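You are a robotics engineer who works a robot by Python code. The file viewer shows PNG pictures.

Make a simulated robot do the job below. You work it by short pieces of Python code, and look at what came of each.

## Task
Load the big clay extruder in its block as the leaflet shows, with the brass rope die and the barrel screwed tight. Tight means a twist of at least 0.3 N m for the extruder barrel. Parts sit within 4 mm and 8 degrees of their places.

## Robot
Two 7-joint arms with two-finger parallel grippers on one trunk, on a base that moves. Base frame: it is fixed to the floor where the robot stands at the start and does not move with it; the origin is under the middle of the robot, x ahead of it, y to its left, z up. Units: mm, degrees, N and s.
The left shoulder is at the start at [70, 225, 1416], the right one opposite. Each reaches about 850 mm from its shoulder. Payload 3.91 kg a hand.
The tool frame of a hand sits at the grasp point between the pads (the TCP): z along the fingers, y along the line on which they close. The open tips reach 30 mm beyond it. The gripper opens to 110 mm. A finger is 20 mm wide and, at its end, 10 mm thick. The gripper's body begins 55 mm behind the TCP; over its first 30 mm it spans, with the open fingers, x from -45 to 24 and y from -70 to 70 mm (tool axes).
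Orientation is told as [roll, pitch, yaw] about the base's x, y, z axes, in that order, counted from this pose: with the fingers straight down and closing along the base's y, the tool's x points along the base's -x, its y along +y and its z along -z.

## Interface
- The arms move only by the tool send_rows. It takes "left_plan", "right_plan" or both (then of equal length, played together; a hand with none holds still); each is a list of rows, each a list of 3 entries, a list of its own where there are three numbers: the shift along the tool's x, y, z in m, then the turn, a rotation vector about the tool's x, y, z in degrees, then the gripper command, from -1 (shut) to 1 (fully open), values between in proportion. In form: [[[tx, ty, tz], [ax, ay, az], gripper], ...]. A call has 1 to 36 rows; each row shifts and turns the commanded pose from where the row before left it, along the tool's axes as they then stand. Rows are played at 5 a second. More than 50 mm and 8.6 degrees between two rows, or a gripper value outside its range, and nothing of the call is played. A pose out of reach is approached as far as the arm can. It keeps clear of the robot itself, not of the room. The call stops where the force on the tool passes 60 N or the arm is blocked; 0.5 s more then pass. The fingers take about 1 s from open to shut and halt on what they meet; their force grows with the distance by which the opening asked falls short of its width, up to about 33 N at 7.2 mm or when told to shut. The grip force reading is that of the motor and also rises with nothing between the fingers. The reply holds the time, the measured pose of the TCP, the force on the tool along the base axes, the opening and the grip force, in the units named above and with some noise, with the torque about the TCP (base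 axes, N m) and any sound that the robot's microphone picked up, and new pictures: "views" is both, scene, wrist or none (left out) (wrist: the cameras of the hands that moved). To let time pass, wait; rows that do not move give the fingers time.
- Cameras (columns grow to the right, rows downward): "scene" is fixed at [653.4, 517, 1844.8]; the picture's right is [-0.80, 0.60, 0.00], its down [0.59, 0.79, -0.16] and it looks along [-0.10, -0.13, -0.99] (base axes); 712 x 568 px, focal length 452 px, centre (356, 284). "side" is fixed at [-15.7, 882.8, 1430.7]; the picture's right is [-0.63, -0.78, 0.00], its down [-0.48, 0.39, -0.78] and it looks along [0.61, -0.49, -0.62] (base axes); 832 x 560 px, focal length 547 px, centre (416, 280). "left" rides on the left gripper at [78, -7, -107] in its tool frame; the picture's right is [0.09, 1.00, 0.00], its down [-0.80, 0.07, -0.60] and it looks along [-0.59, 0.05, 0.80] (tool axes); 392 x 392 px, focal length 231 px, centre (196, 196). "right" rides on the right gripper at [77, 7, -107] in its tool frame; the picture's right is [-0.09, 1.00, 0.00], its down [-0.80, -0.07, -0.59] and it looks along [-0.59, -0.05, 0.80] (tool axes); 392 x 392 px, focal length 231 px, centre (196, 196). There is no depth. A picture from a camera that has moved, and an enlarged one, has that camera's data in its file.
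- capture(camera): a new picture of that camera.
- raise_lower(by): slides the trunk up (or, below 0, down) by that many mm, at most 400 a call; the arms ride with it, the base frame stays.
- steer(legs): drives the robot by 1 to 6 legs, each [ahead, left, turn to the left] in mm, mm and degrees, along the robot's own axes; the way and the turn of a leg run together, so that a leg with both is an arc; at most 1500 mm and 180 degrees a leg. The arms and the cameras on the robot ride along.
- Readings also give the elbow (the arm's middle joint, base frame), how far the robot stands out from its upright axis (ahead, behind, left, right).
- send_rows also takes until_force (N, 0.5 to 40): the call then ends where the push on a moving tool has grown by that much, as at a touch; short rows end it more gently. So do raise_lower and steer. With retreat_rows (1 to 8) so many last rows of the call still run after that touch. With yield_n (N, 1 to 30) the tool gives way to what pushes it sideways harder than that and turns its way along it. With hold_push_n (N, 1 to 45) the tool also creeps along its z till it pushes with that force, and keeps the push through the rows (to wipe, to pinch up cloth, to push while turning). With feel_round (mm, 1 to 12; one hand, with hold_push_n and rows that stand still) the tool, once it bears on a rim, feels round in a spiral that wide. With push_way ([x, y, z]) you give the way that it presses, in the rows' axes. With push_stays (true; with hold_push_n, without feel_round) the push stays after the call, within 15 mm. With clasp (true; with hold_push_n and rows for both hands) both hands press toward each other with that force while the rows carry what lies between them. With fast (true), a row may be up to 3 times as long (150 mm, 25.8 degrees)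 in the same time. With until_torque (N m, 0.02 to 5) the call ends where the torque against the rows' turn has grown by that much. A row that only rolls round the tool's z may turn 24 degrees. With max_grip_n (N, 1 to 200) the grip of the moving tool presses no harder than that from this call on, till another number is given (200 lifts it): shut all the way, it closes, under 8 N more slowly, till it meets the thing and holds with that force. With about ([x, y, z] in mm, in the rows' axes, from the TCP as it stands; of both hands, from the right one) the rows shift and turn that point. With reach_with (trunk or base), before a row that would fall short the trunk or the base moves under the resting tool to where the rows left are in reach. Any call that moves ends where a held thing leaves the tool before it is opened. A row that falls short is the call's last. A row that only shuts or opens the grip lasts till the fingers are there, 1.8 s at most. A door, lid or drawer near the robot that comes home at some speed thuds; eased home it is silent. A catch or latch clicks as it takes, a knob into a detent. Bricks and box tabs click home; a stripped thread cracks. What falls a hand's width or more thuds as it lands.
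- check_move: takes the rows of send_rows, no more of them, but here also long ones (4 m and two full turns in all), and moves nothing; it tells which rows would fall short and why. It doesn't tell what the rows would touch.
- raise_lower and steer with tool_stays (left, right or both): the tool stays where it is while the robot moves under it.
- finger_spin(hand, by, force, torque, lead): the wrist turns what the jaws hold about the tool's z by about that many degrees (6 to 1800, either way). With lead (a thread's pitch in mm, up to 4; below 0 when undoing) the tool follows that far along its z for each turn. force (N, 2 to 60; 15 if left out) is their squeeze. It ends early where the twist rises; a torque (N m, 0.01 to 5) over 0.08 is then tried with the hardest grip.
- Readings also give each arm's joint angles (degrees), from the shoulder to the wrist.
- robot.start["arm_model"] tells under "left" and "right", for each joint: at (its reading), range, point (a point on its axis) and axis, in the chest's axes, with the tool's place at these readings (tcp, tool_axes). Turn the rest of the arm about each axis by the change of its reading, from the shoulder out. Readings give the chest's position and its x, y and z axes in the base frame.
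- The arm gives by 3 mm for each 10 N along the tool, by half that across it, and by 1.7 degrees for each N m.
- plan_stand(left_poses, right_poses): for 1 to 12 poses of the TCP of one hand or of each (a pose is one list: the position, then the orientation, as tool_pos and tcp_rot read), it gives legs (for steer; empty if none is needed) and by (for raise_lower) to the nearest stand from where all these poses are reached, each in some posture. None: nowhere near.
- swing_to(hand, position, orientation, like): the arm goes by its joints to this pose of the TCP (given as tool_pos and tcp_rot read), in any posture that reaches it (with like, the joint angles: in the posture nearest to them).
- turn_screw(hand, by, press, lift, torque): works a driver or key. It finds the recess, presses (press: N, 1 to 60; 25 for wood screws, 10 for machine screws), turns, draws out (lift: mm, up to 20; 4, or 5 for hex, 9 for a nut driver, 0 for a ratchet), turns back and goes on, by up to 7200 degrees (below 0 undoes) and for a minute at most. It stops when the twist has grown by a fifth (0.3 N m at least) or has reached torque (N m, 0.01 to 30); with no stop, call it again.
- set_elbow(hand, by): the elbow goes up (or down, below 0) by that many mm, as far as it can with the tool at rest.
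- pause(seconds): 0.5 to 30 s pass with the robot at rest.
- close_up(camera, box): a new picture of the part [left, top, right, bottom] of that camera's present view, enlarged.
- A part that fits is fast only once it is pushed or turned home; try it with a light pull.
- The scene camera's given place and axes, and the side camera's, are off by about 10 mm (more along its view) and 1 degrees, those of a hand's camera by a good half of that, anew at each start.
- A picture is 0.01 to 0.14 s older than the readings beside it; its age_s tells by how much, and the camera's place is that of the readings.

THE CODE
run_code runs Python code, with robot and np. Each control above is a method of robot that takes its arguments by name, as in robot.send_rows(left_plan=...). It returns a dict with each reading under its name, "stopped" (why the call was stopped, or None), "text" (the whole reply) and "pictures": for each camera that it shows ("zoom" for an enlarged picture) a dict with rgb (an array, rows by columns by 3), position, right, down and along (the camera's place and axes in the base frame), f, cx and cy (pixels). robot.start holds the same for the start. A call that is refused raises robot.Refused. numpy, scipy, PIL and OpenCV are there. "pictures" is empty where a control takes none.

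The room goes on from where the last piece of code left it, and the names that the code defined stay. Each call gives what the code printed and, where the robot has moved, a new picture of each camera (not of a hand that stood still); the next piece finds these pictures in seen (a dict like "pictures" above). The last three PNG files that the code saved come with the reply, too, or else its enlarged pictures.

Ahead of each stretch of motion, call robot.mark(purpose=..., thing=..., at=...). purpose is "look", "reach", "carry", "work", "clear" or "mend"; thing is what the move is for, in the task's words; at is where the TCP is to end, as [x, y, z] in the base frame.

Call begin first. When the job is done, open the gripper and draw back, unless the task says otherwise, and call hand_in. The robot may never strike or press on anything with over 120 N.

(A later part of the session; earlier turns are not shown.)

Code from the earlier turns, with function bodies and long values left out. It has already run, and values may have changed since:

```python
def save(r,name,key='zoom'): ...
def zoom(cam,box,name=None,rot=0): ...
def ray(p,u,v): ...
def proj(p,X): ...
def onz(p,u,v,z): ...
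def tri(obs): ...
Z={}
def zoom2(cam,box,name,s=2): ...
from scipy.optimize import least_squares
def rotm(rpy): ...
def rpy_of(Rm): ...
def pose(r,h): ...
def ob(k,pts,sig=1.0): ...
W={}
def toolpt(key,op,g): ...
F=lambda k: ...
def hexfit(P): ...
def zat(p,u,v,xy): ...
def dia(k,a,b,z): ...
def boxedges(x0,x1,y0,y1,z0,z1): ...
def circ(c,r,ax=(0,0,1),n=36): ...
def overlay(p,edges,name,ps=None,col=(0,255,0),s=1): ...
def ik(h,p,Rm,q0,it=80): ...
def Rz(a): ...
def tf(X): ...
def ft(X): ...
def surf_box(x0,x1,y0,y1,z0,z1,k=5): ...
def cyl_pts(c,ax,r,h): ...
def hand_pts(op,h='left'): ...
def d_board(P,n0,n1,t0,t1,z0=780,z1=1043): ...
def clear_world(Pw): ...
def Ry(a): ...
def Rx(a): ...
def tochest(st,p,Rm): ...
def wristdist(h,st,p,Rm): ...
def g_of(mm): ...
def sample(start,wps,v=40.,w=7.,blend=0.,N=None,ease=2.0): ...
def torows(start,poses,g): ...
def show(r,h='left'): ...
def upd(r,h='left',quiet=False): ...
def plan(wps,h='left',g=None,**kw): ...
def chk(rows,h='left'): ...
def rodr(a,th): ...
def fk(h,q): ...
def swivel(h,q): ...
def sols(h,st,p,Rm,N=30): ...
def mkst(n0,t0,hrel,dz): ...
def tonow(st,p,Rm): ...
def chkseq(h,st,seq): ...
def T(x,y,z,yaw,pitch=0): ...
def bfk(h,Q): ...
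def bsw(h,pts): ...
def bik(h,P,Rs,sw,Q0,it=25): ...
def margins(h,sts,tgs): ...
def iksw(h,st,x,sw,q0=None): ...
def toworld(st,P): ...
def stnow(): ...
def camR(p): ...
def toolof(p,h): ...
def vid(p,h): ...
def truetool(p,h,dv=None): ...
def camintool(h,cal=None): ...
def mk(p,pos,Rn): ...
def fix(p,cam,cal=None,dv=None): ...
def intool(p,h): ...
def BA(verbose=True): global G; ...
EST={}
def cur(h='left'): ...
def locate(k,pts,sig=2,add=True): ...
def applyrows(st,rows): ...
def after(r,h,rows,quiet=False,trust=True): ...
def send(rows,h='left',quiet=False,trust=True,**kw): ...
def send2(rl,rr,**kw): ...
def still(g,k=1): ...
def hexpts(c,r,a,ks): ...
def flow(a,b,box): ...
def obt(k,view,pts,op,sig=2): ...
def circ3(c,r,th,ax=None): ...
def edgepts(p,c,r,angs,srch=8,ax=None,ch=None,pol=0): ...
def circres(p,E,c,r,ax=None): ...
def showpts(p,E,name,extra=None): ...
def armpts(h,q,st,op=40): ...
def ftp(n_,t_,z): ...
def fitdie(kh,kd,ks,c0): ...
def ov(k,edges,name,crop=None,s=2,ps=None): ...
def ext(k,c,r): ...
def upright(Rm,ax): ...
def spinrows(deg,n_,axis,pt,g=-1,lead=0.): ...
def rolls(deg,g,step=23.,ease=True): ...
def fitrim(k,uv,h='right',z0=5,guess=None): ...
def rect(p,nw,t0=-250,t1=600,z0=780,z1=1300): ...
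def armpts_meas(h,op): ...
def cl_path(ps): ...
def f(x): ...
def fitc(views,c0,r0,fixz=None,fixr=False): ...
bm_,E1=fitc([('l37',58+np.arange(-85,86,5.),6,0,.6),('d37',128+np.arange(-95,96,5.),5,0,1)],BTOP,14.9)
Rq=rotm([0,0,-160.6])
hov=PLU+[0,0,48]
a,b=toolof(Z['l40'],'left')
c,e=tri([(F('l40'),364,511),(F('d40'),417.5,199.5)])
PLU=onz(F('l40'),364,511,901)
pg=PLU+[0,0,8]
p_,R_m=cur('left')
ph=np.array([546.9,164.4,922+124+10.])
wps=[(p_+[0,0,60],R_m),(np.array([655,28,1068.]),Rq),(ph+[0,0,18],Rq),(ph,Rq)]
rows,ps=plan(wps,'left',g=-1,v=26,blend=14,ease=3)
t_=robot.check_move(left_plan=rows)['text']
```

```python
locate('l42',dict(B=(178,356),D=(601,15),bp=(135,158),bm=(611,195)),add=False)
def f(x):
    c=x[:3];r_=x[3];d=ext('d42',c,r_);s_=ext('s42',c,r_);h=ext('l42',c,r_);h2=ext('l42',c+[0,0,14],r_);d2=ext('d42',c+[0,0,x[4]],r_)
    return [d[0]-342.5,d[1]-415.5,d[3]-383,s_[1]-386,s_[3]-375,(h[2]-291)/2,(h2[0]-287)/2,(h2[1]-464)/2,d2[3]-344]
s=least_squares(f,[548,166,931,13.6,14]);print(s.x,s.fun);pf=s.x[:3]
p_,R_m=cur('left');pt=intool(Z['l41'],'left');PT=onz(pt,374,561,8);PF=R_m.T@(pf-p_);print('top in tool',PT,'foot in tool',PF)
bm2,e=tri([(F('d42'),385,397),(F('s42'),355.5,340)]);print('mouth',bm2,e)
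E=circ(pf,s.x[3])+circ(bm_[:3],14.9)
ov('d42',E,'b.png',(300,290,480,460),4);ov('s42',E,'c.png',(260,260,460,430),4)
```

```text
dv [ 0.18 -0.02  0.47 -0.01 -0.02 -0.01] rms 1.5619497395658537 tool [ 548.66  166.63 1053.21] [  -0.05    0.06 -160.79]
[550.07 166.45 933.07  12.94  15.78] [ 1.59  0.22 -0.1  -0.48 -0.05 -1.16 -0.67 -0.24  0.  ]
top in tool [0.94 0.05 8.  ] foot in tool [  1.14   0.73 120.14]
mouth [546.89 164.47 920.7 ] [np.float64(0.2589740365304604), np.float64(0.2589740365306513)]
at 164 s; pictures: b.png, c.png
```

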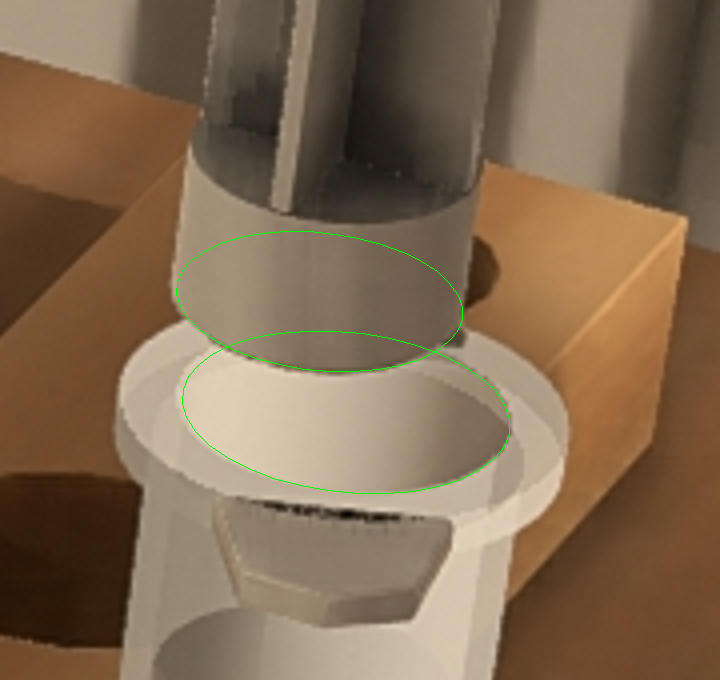

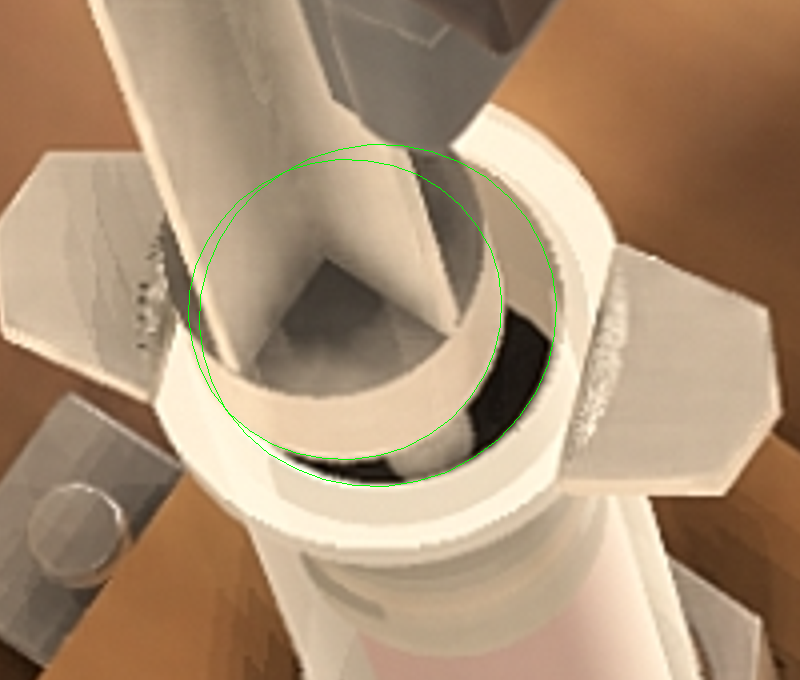

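```python
AXp=(PF-PT)/np.linalg.norm(PF-PT);Ru=upright(R_m,AXp);ctr=np.array([546.7,164.5,0.])
pa=ctr+[0,0,924.5]-Ru@PF
rows=torows(cur('left'),[(pa+[0,0,5],Ru),(pa+[0,0,2],Ru),(pa,Ru)],-1)
robot.mark(purpose='carry',thing='plunger',at=(pa-[0,0,32]).tolist())
r=send(rows,'left')
Z['d43']=zoom('side',[470,120,580,230]);Z['s43']=zoom('scene',[255,130,345,220]);Z['l43']=zoom2('left',[140,70,260,190],'a.png')
E=circ(ctr+[0,0,924.5],13.15)+circ(ctr+[0,0,940],13.15)
ov('d43',E,'b.png',(300,290,480,460),4);ov('s43',E,'c.png',(260,260,460,430),4)
```

```text
t 165.7 stopped: None
 pos [546.6, 163.2, 1044.5] rot [-0.2, 0.0, -160.9] open 34.5 grip 32.9 
 F [-0.1, -0.6, 0.0] T [-0.04, 0.01, 0.02] 
 q [134.8, 51.3, -124.6, 132.2, -73.8, 21.0, 27.6] elbow [508.1, 444.9, 1372.9]
  > left joints allow a turn about the tool's z of: [200.0, -140.0]
 meas-pred [ 0.77 -0.99 -0.14] [-0.11 -0.15 -0.11]
at 166 s; pictures: scene, left, side, a.png, b.png, c.png
```

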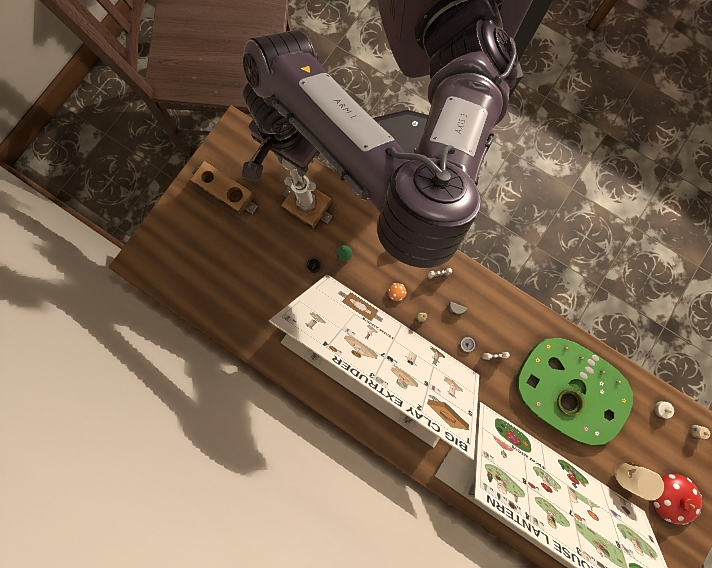

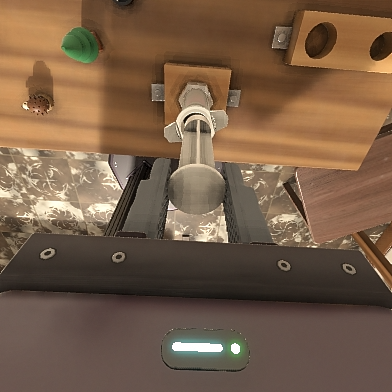

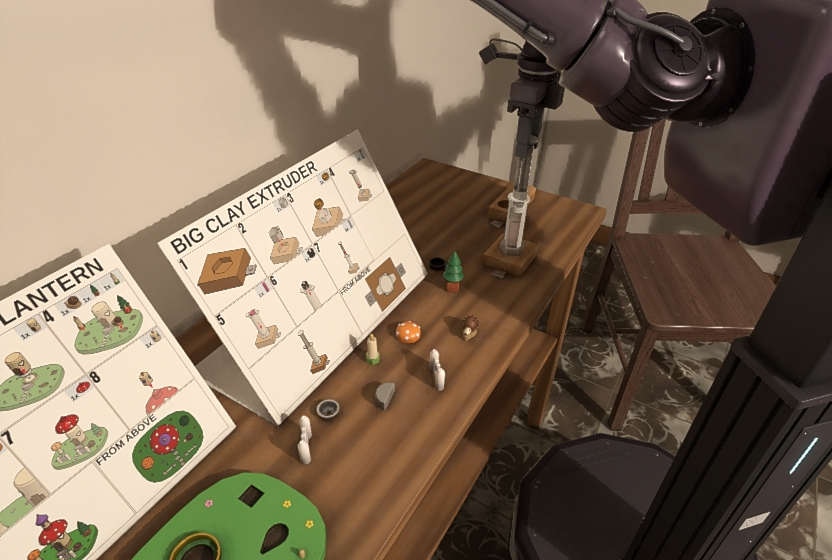

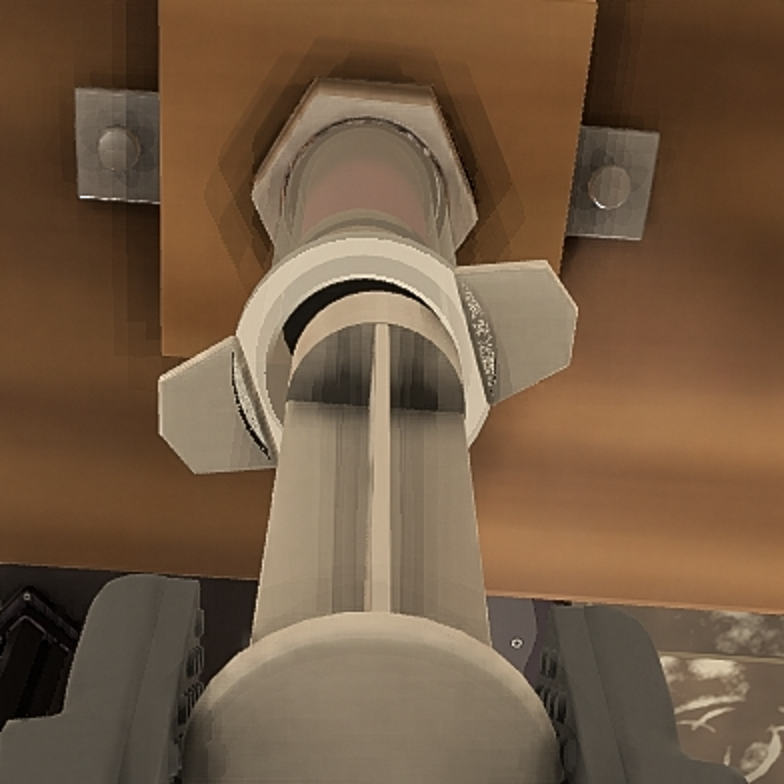

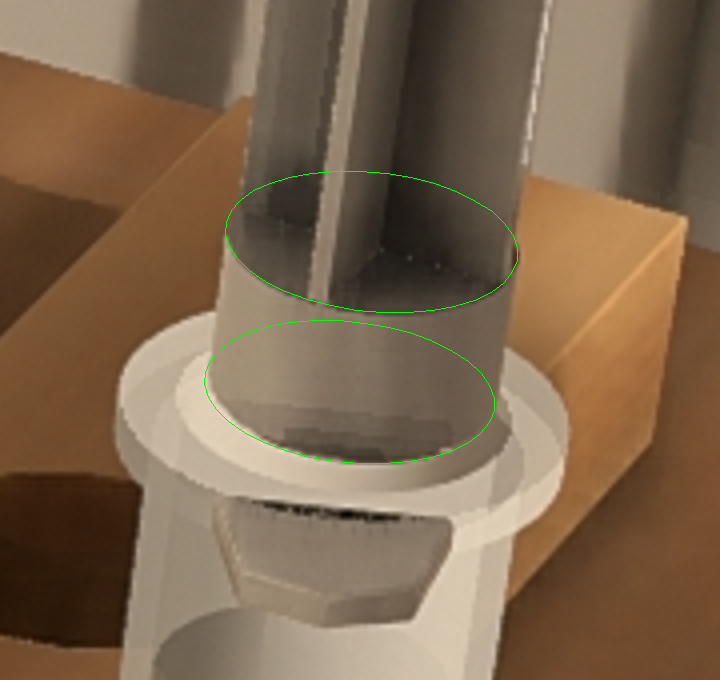

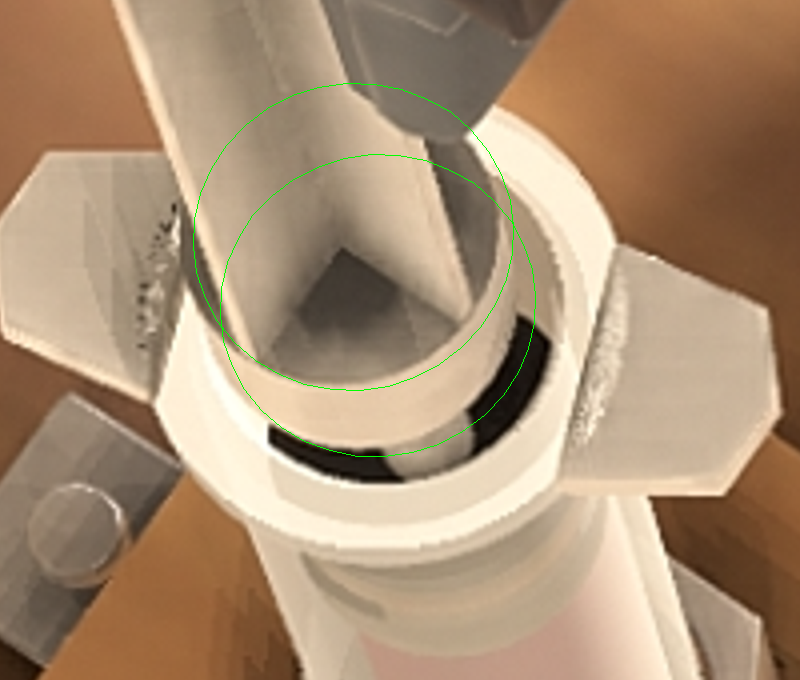

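```python
p_,R_m=cur('left');d=np.array([-0.55,1.4,0])
rows=torows(cur('left'),[(p_+d-[0,0,z],R_m) for z in(0.5,2,5,9,13,16,19,21.5,24,26.5,29,31.5,34,36)],-1)
robot.mark(purpose='carry',thing='plunger',at=(p_+d-[0,0,32]).tolist())
r=send(rows,'left',until_force=5,trust=False)
Z['d44']=zoom('side',[470,150,570,250],'b.png');Z['l44']=zoom2('left',[140,70,260,190],'a.png')
```

```text
t 168.9 stopped: stopped in row 13 (left hand): the force on the tool changed by as much as was asked; the commanded pose now lies on the row's line, as far along as the tool got
 pos [545.5, 164.5, 1016.6] rot [-0.2, -0.1, -160.9] open 34.5 grip 32.8 
 F [-0.5, 0.5, -0.3] T [-0.01, 0.01, 0.02] 
 q [131.2, 50.9, -127.4, 132.5, -70.7, 15.7, 27.9] elbow [517.7, 444.9, 1366.1]
  > left joints allow a turn about the tool's z of: [200.0, -140.0]
  > heard: snap
  > stopped in row 13 (left hand): the force on the tool changed by as much as was asked; the commanded pose now lies on the row's line, as far along as the tool got
 meas-pred [-0.05 -0.75  8.01] [-0.09  0.02 -0.05]
at 169 s; pictures: scene, left, side, b.png, a.png
```

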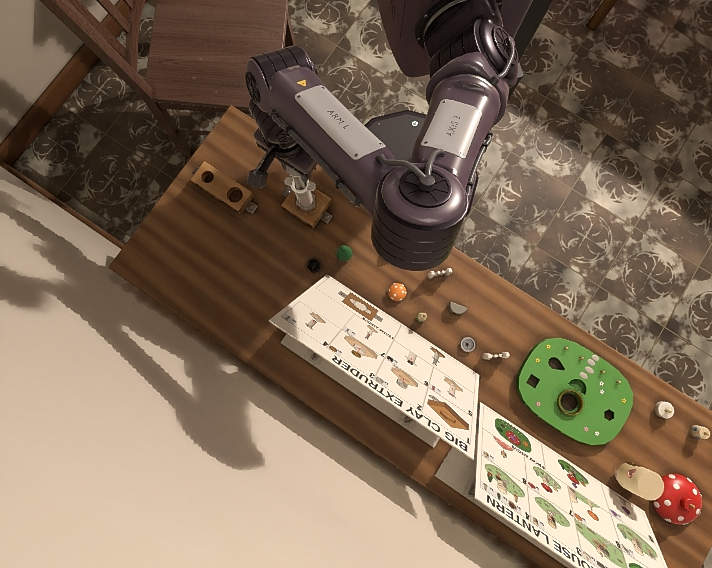

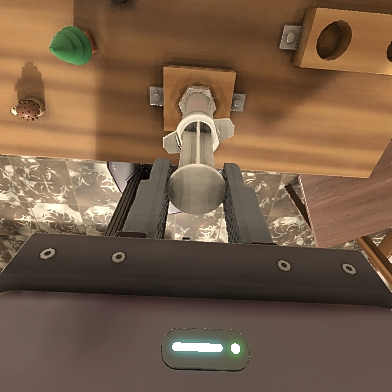

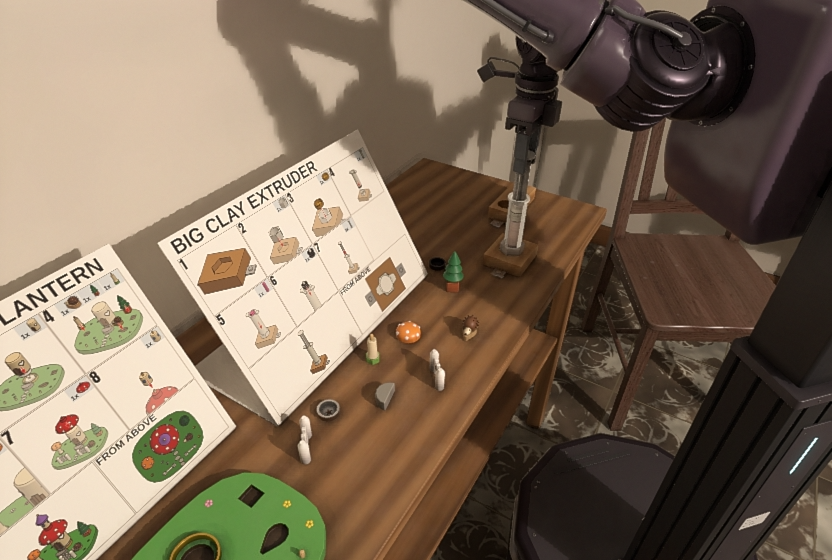

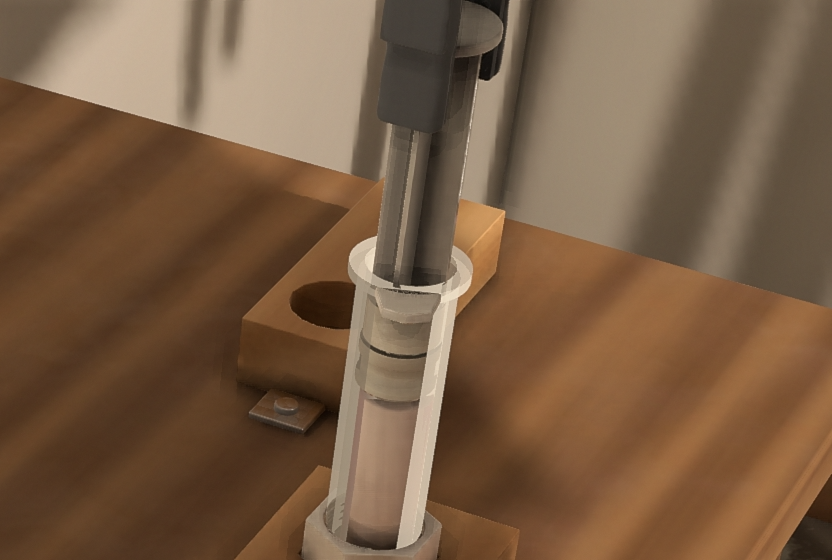

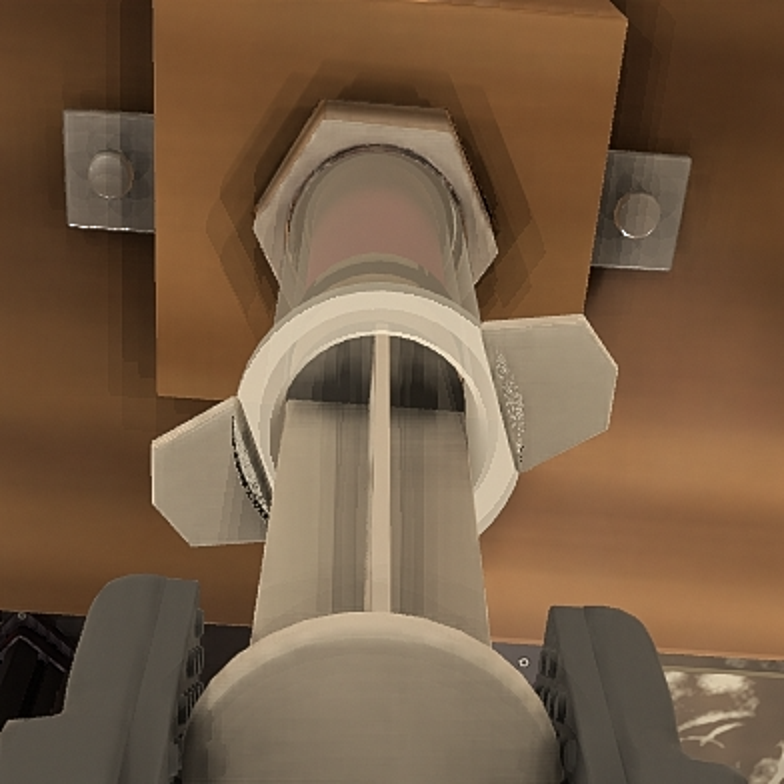

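```python
import inspect
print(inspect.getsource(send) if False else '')
print(cur('left'))
r=zoom('side',[470,150,570,250],'d45')
r=zoom('side',[440,60,620,280],'d46')
```

```text
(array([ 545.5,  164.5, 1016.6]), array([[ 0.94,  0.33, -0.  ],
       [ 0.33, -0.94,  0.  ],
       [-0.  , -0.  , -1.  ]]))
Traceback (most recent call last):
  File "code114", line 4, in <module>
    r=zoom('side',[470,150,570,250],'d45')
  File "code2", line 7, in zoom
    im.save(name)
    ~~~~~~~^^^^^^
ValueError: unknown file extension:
at 169 s; pictures: 309_zoom.png
```

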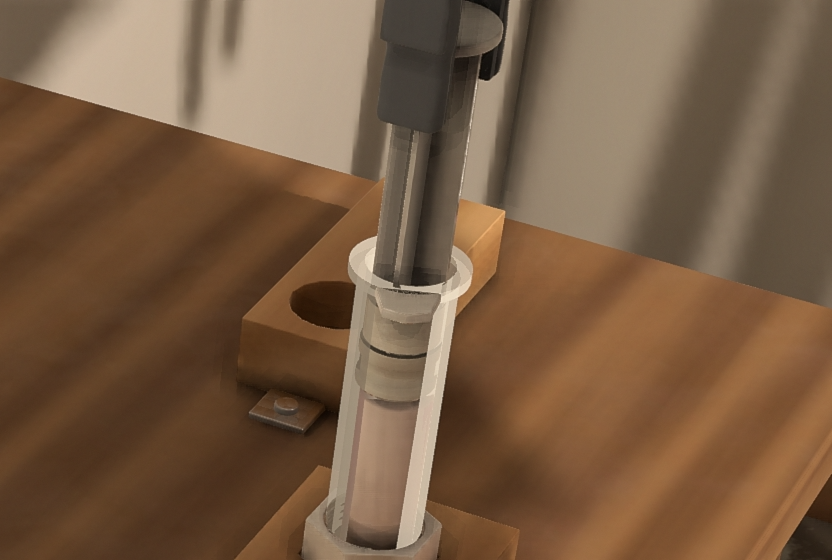

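```python
print(list(Z.keys())[-30:])
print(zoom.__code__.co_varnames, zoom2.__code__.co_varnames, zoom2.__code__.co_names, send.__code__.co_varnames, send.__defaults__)
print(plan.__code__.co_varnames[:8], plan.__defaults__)
from PIL import Image
r=robot.close_up(camera='side',box=[470,165,560,255])
Z['d45']=r['pictures']['zoom']
a=Image.fromarray(Z['d39']['rgb']); b=Image.fromarray(Z['d45']['rgb'])
print(a.size,b.size)
W=Image.new('RGB',(a.size[0]+b.size[0],a.size[1])); W.paste(a,(0,0)); W.paste(b,(a.size[0],0)); W.save('cmp.png')
```

```text
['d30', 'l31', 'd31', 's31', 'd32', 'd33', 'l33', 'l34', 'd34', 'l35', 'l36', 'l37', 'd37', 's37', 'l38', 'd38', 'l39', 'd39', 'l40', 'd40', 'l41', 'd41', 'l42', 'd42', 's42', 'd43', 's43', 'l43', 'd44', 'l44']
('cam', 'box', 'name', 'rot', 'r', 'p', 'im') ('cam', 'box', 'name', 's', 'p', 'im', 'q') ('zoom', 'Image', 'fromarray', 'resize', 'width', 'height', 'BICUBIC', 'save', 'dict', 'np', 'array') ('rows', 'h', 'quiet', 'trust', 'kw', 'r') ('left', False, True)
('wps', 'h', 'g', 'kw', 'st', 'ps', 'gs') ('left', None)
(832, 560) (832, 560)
at 169 s; pictures: cmp.png
```

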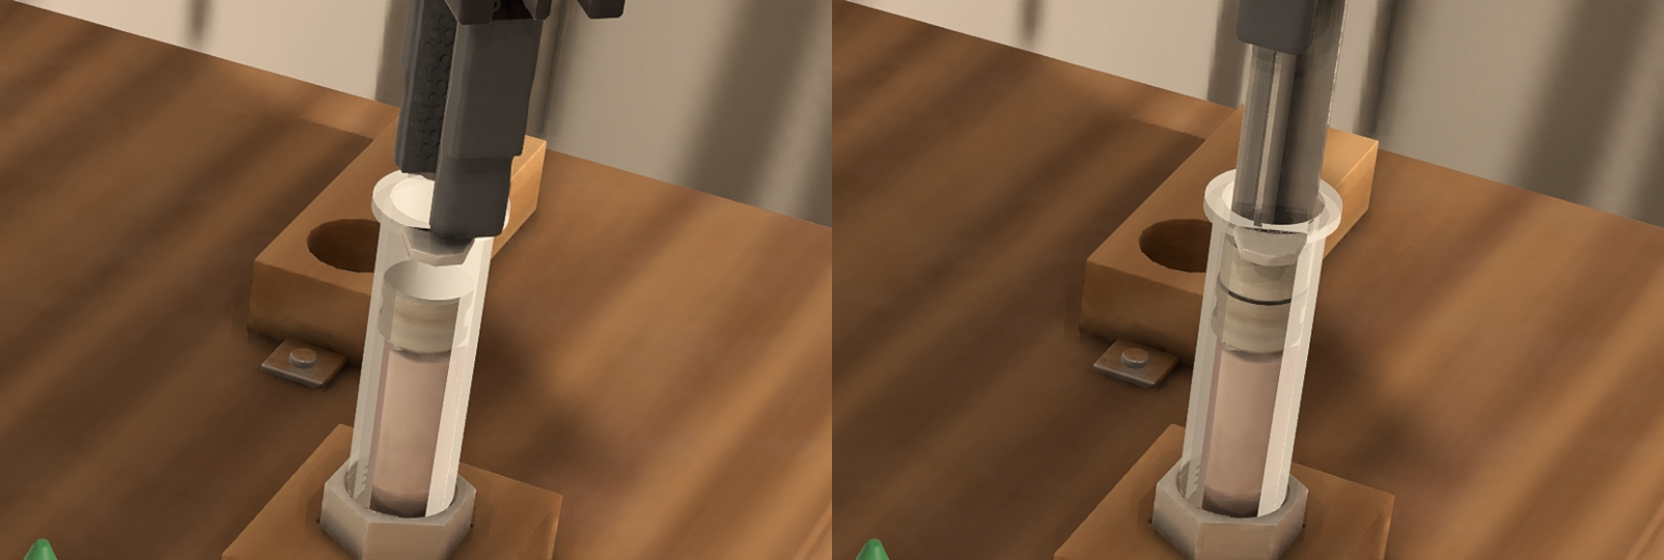

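```python
r=robot.capture(camera='side'); Image.fromarray(r['pictures']['side']['rgb']).save('side_now.png')
r=robot.capture(camera='scene'); Image.fromarray(r['pictures']['scene']['rgb']).save('scene_now.png')
r=robot.close_up(camera='side',box=[490,185,540,219]); Image.fromarray(r['pictures']['zoom']['rgb']).save('z_now.png')
```

```text
at 169 s; pictures: side_now.png, scene_now.png, z_now.png
```

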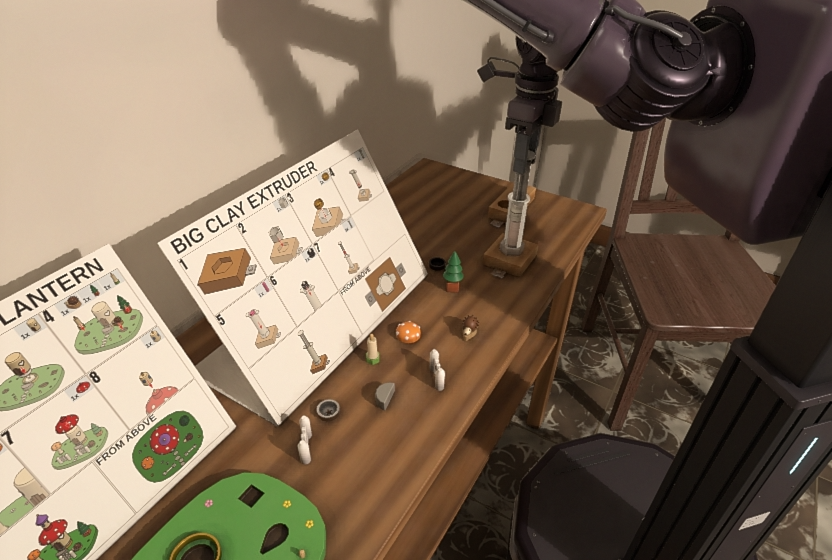

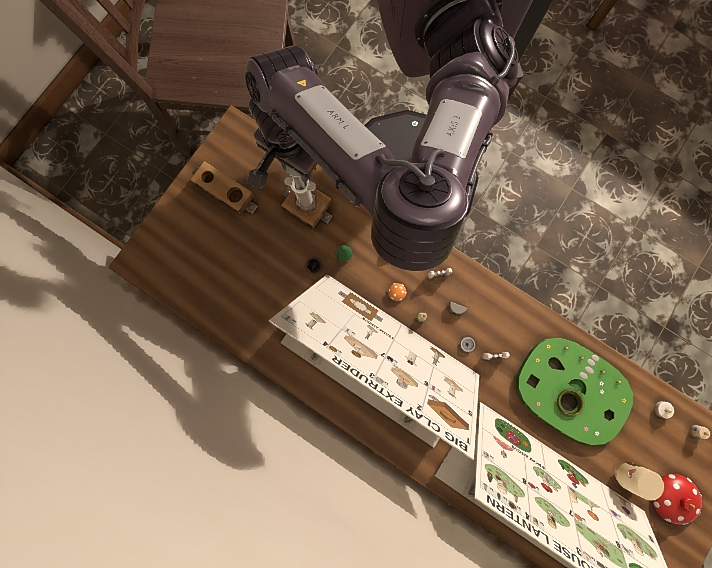

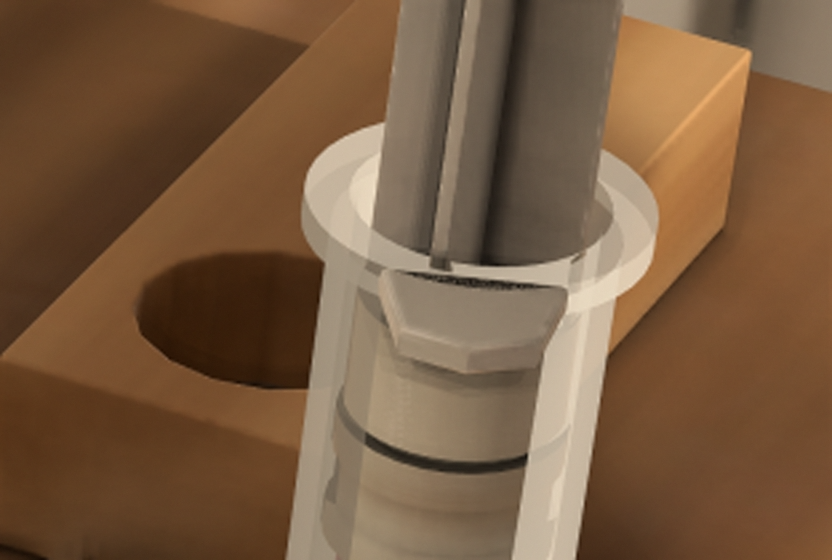

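```python
robot.mark(purpose='work',thing='plunger',at=[545.5,164.5,1012])
rows=[[[0,0,0.001],[0,0,0],-1] for _ in range(8)]
r=send(rows,'left',trust=False,until_force=10)
print(r['text'])
r=robot.close_up(camera='side',box=[470,165,560,255])
Z['d46']=r['pictures']['zoom']
a=Image.fromarray(Z['d45']['rgb']); b=Image.fromarray(Z['d46']['rgb'])
W=Image.new('RGB',(a.size[0]+b.size[0],a.size[1])); W.paste(a,(0,0)); W.paste(b,(a.size[0],0)); W.save('cmp.png')
```

```text
t 170.6 stopped: stopped in row 6 (left hand): the force on the tool changed by as much as was asked; the commanded pose now lies on the row's line, as far along as the tool got
 pos [545.6, 163.9, 1016.8] rot [-0.3, 0.0, -160.9] open 34.5 grip 32.7 
 F [1.1, 0.9, 2.5] T [0.1, -0.02, 0.0] 
 q [130.9, 50.6, -127.2, 132.2, -70.7, 15.7, 28.0] elbow [519.1, 439.7, 1364.9]
  > left joints allow a turn about the tool's z of: [200.0, -140.0]
  > stopped in row 6 (left hand): the force on the tool changed by as much as was asked; the commanded pose now lies on the row's line, as far along as the tool got
 meas-pred [ 0.12 -0.62  8.2 ] [ 0.13 -0.06 -0.  ]
time: 170.6
left_tool_pos: [545.6, 163.9, 1016.8]
left_tcp_rot: [-0.3, 0.0, -160.9]
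left_force: [1.1, 0.9, 2.5]
left_torque: [0.1, -0.02, 0.0]
left_opening: 34.5
left_grip_force: 32.7
left_joint angles: [130.9, 50.6, -127.2, 132.2, -70.7, 15.7, 28.0]
left_elbow: [519.1, 439.7, 1364.9]
right_tool_pos: [409.7, -322.4, 1005.5]
right_tcp_rot: [0.1, -0.1, 50.5]
right_force: [0.7, -0.1, -0.7]
right_torque: [0.01, 0.0, -0.04]
right_opening: 52.0
right_grip_force: 0.2
right_joint angles: [122.5, 62.5, -123.6, 114.8, -79.9, 11.2, 65.7]
right_elbow: [133.9, -407.2, 1314.6]
left joints allow a turn about the tool's z of: [200.0, -140.0]
trunk travel left (down, up): [-737.0, 203.0]
robot x, y, heading: [132.0, 117.2, -23.0]
stands out: [487.0, 265.0, 522.0, 561.0]
chest position: [136.0, 116.7, 1241.9]
chest axes: [[0.9222, -0.3868, -0.0033], [0.3868, 0.9222, 0.0004], [0.0028, -0.0016, 1.0]]
stopped in row 6 (left hand): the force on the tool changed by as much as was asked; the commanded pose now lies on the row's line, as far along as the tool got
at 171 s; pictures: scene, side, cmp.png
```

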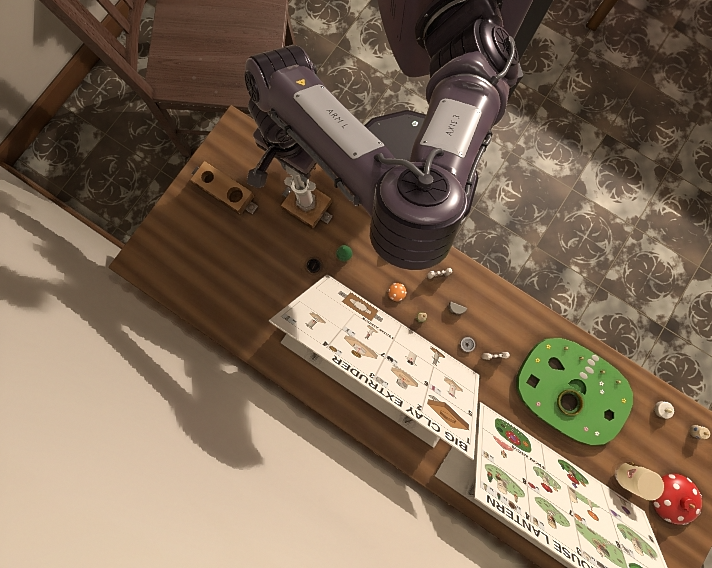

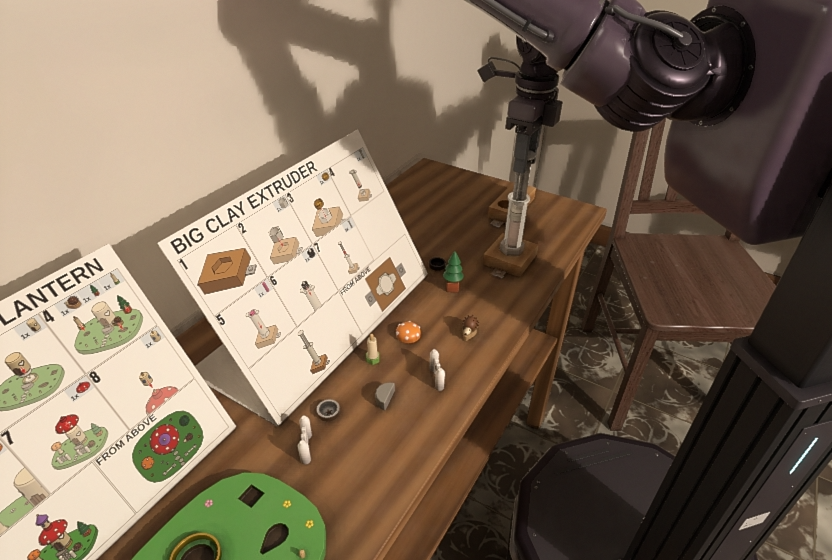

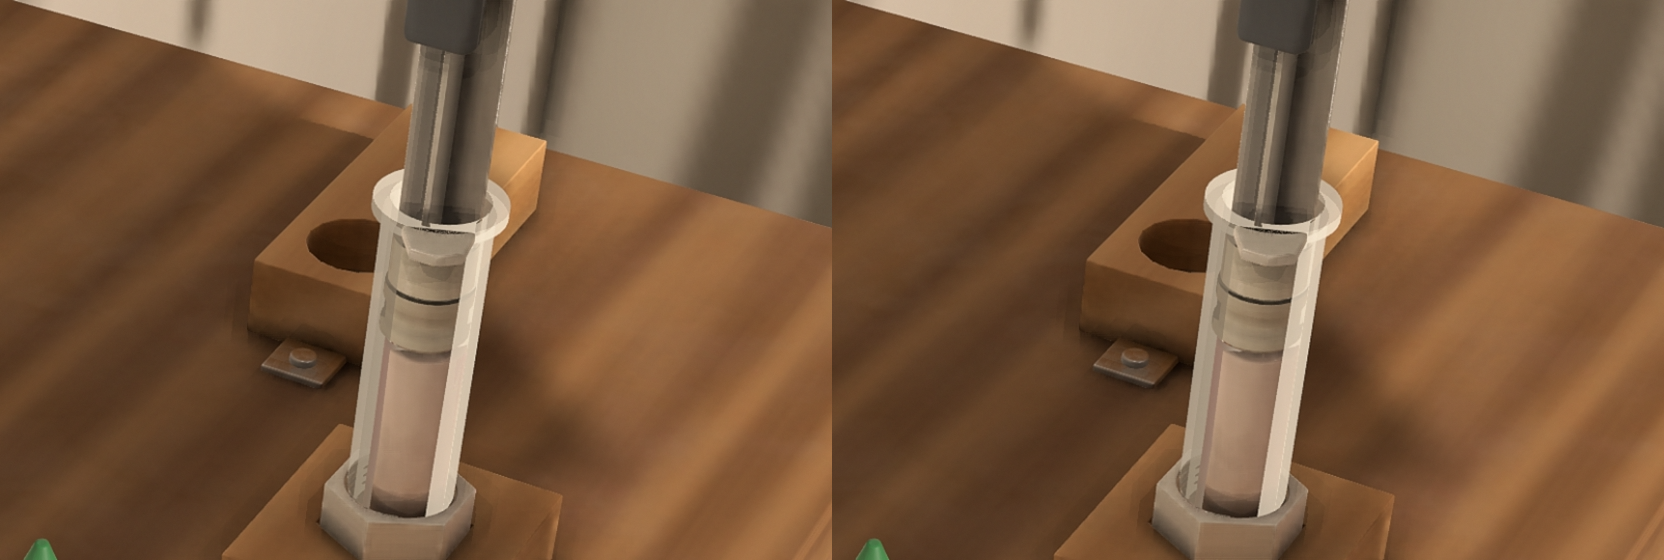

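```python
robot.mark(purpose='work',thing='plunger',at=[545.6,163.9,1022])
rows=[[[0,0,-0.002],[0,0,0],-1] for _ in range(3)]
r=send(rows,'left',trust=False,until_force=4)
r=robot.close_up(camera='side',box=[470,165,560,255])
Z['d47']=r['pictures']['zoom']
a=Image.fromarray(Z['d46']['rgb']); b=Image.fromarray(Z['d47']['rgb'])
W=Image.new('RGB',(a.size[0]+b.size[0],a.size[1])); W.paste(a,(0,0)); W.paste(b,(a.size[0],0)); W.save('cmp.png')
```

```text
t 171.5 stopped: None
 pos [545.6, 164.4, 1023.2] rot [-0.1, 0.1, -160.9] open 34.5 grip 33.1 
 F [-0.7, 0.8, -0.3] T [0.06, -0.02, 0.01] 
 q [131.7, 50.9, -126.6, 132.7, -71.3, 16.5, 28.2] elbow [514.5, 444.4, 1365.2]
  > left joints allow a turn about the tool's z of: [200.0, -140.0]
 meas-pred [-0.01  0.53  0.4 ] [-0.16 -0.16 -0.  ]
at 171 s; pictures: scene, left, side, cmp.png
```

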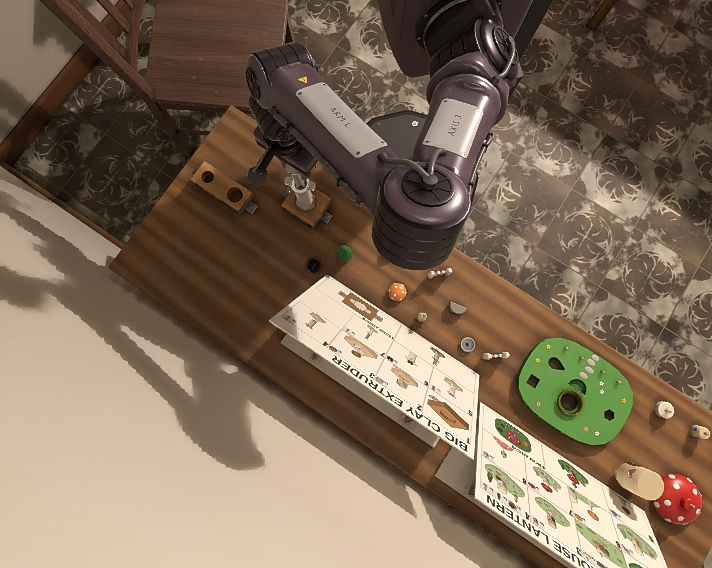

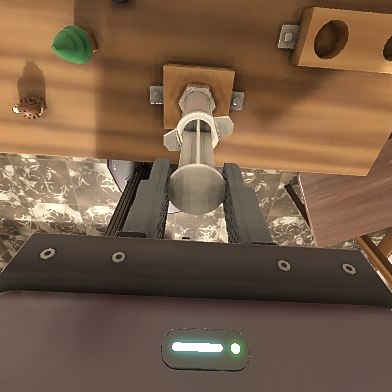

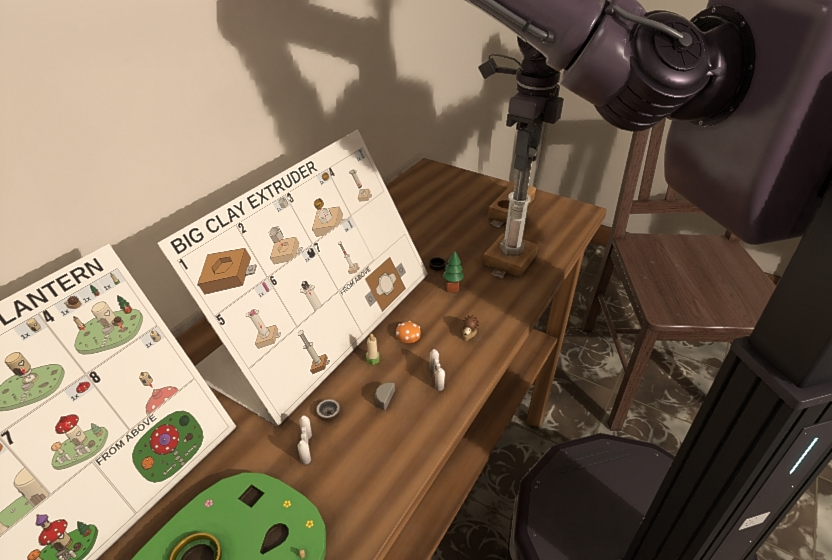

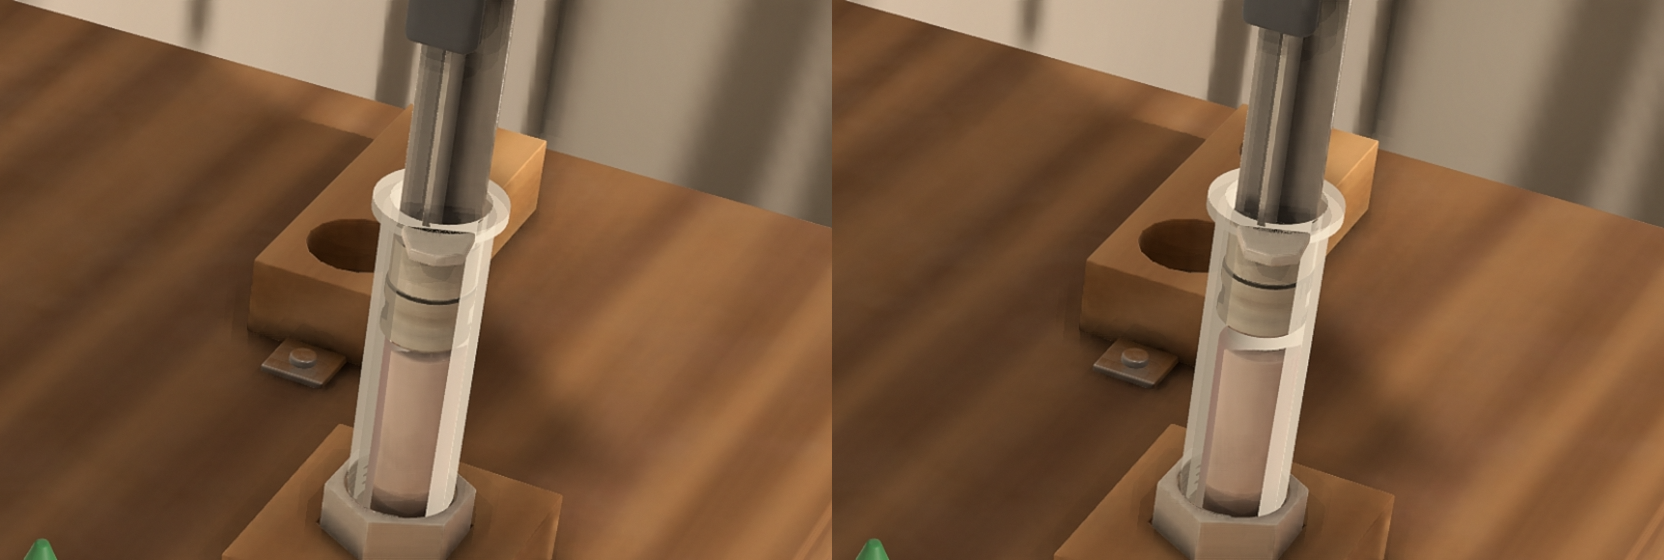

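```python
robot.mark(purpose='carry',thing='plunger',at=[545.6,164.4,1016.5])
rows=[[[0,0,d],[0,0,0],-1] for d in (0.0025,0.002,0.0015,0.001,0.0005)]
r=send(rows,'left',trust=False,until_force=3)
r=robot.close_up(camera='side',box=[470,165,560,255])
Z['d48']=r['pictures']['zoom']
a=Image.fromarray(Z['d46']['rgb']); b=Image.fromarray(Z['d48']['rgb'])
W=Image.new('RGB',(a.size[0]+b.size[0],a.size[1])); W.paste(a,(0,0)); W.paste(b,(a.size[0],0)); W.save('cmp.png')
print(robot.check_move(left_plan=[[[0,0,-0.06],[0,0,0],0.1],[[0,0,-0.03],[0,0,0],0.1],[[0,0,-0.03],[0,0,0],0.1]])['text'])
```

```text
t 173.0 stopped: stopped in row 5 (left hand): the force on the tool changed by as much as was asked; the commanded pose now lies on the row's line, as far along as the tool got
 pos [544.1, 164.6, 1017.2] rot [-0.2, 0.0, -160.9] open 34.5 grip 33.3 
 F [1.2, 0.3, -1.2] T [-0.02, -0.02, 0.0] 
 q [130.8, 50.8, -126.9, 132.5, -70.9, 15.6, 28.1] elbow [517.2, 440.1, 1365.2]
  > left joints allow a turn about the tool's z of: [200.0, -140.0]
  > stopped in row 5 (left hand): the force on the tool changed by as much as was asked; the commanded pose now lies on the row's line, as far along as the tool got
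 meas-pred [-1.51  0.18  1.5 ] [0.06 0.13 0.  ]
every row is in reach
at 173 s; pictures: scene, left, side, cmp.png
```

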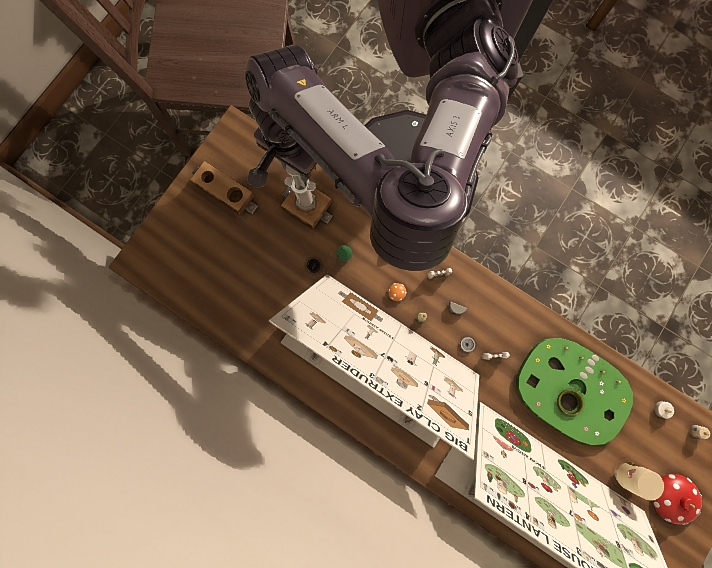

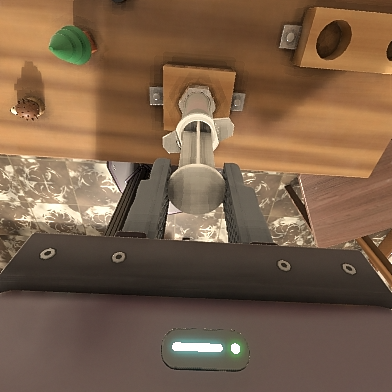

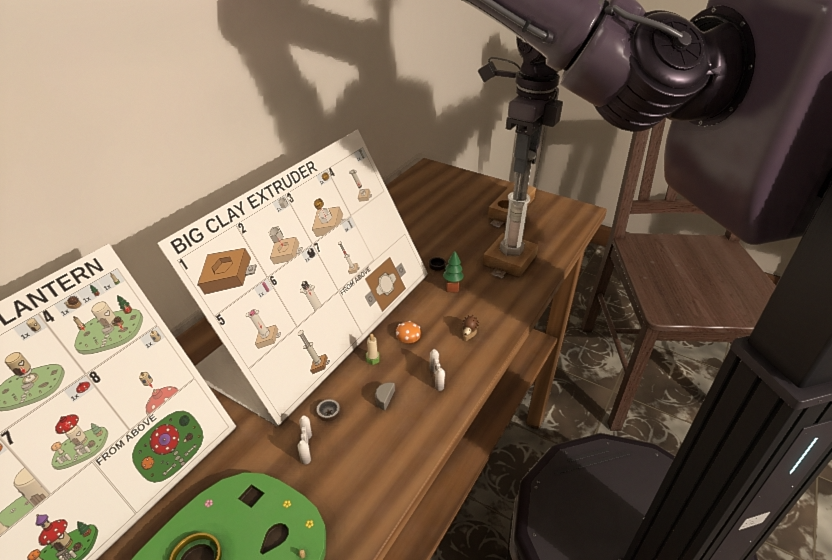

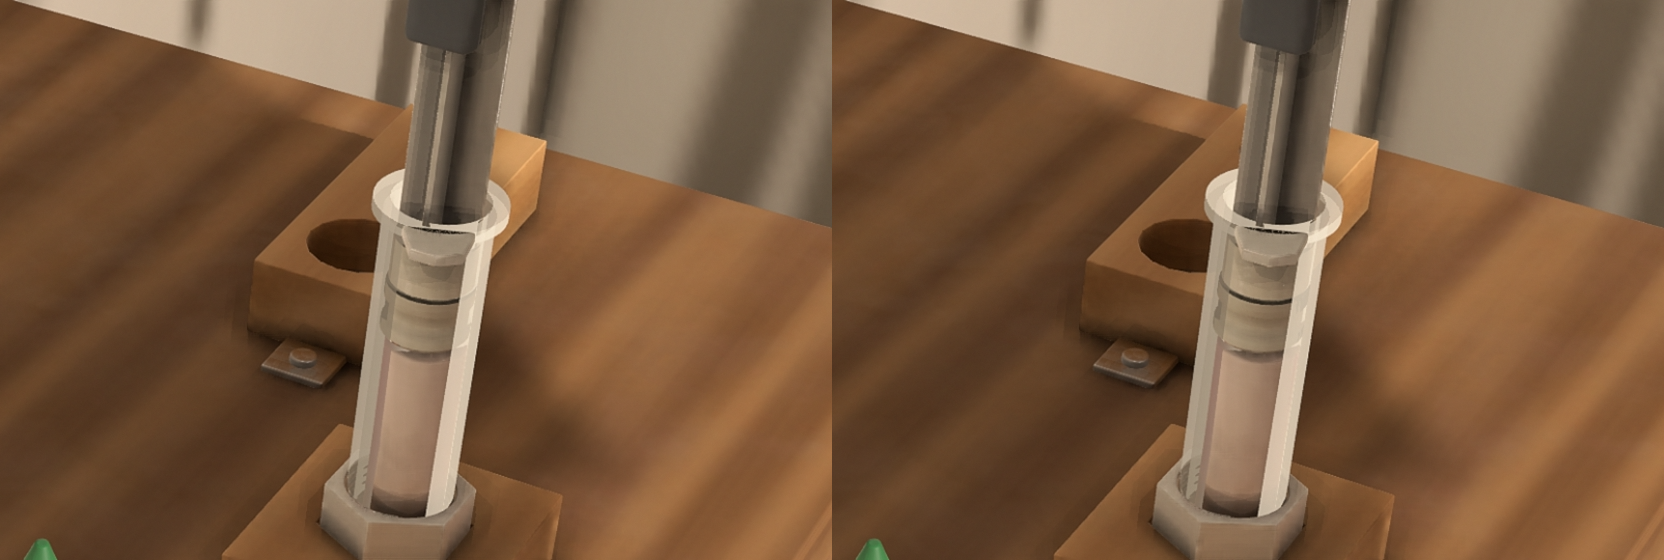

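```python
print('elbow n,t', tf(np.array([517,440,1365.])), tf(np.array([440,510,1365.])))
robot.mark(purpose='clear',thing='plunger',at=[545,164.5,1127])
g=g_of(66)
rows=[[[0,0,0],[0,0,0],g]]+[[[0,0,-d],[0,0,0],g] for d in (0.005,0.011,0.016,0.020,0.022,0.019,0.012,0.005)]
print(robot.check_move(left_plan=rows)['text'])
r=send(rows,'left',trust=False)
r=robot.close_up(camera='side',box=[440,130,600,290]); Z['d49']=r['pictures']['zoom']; Image.fromarray(Z['d49']['rgb']).save('f1.png')
r=robot.close_up(camera='scene',box=[255,150,355,240]); Z['s49']=r['pictures']['zoom']; Image.fromarray(Z['s49']['rgb']).save('f2.png')
r=robot.close_up(camera='left',box=[130,70,270,210]); Z['l49']=r['pictures']['zoom']; Image.fromarray(Z['l49']['rgb']).save('f3.png')
```

```text
elbow n,t [ 634.35  241.84 1365.  ] [ 585.19  333.55 1365.  ]
every row is in reach
t 175.6 stopped: None
 pos [543.8, 165.5, 1126.1] rot [-0.2, 0.0, -160.9] open 65.5 grip 0.1 
 F [0.4, 0.0, -0.5] T [-0.01, 0.01, -0.03] 
 q [148.5, 49.5, -123.6, 129.9, -78.5, 35.8, 24.9] elbow [477.6, 453.0, 1414.4]
  > left joints allow a turn about the tool's z of: [200.0, -140.0]
 meas-pred [-0.43  1.26 -1.1 ] [0. 0. 0.]
at 176 s; pictures: scene, left, side, f1.png, f2.png, f3.png
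```

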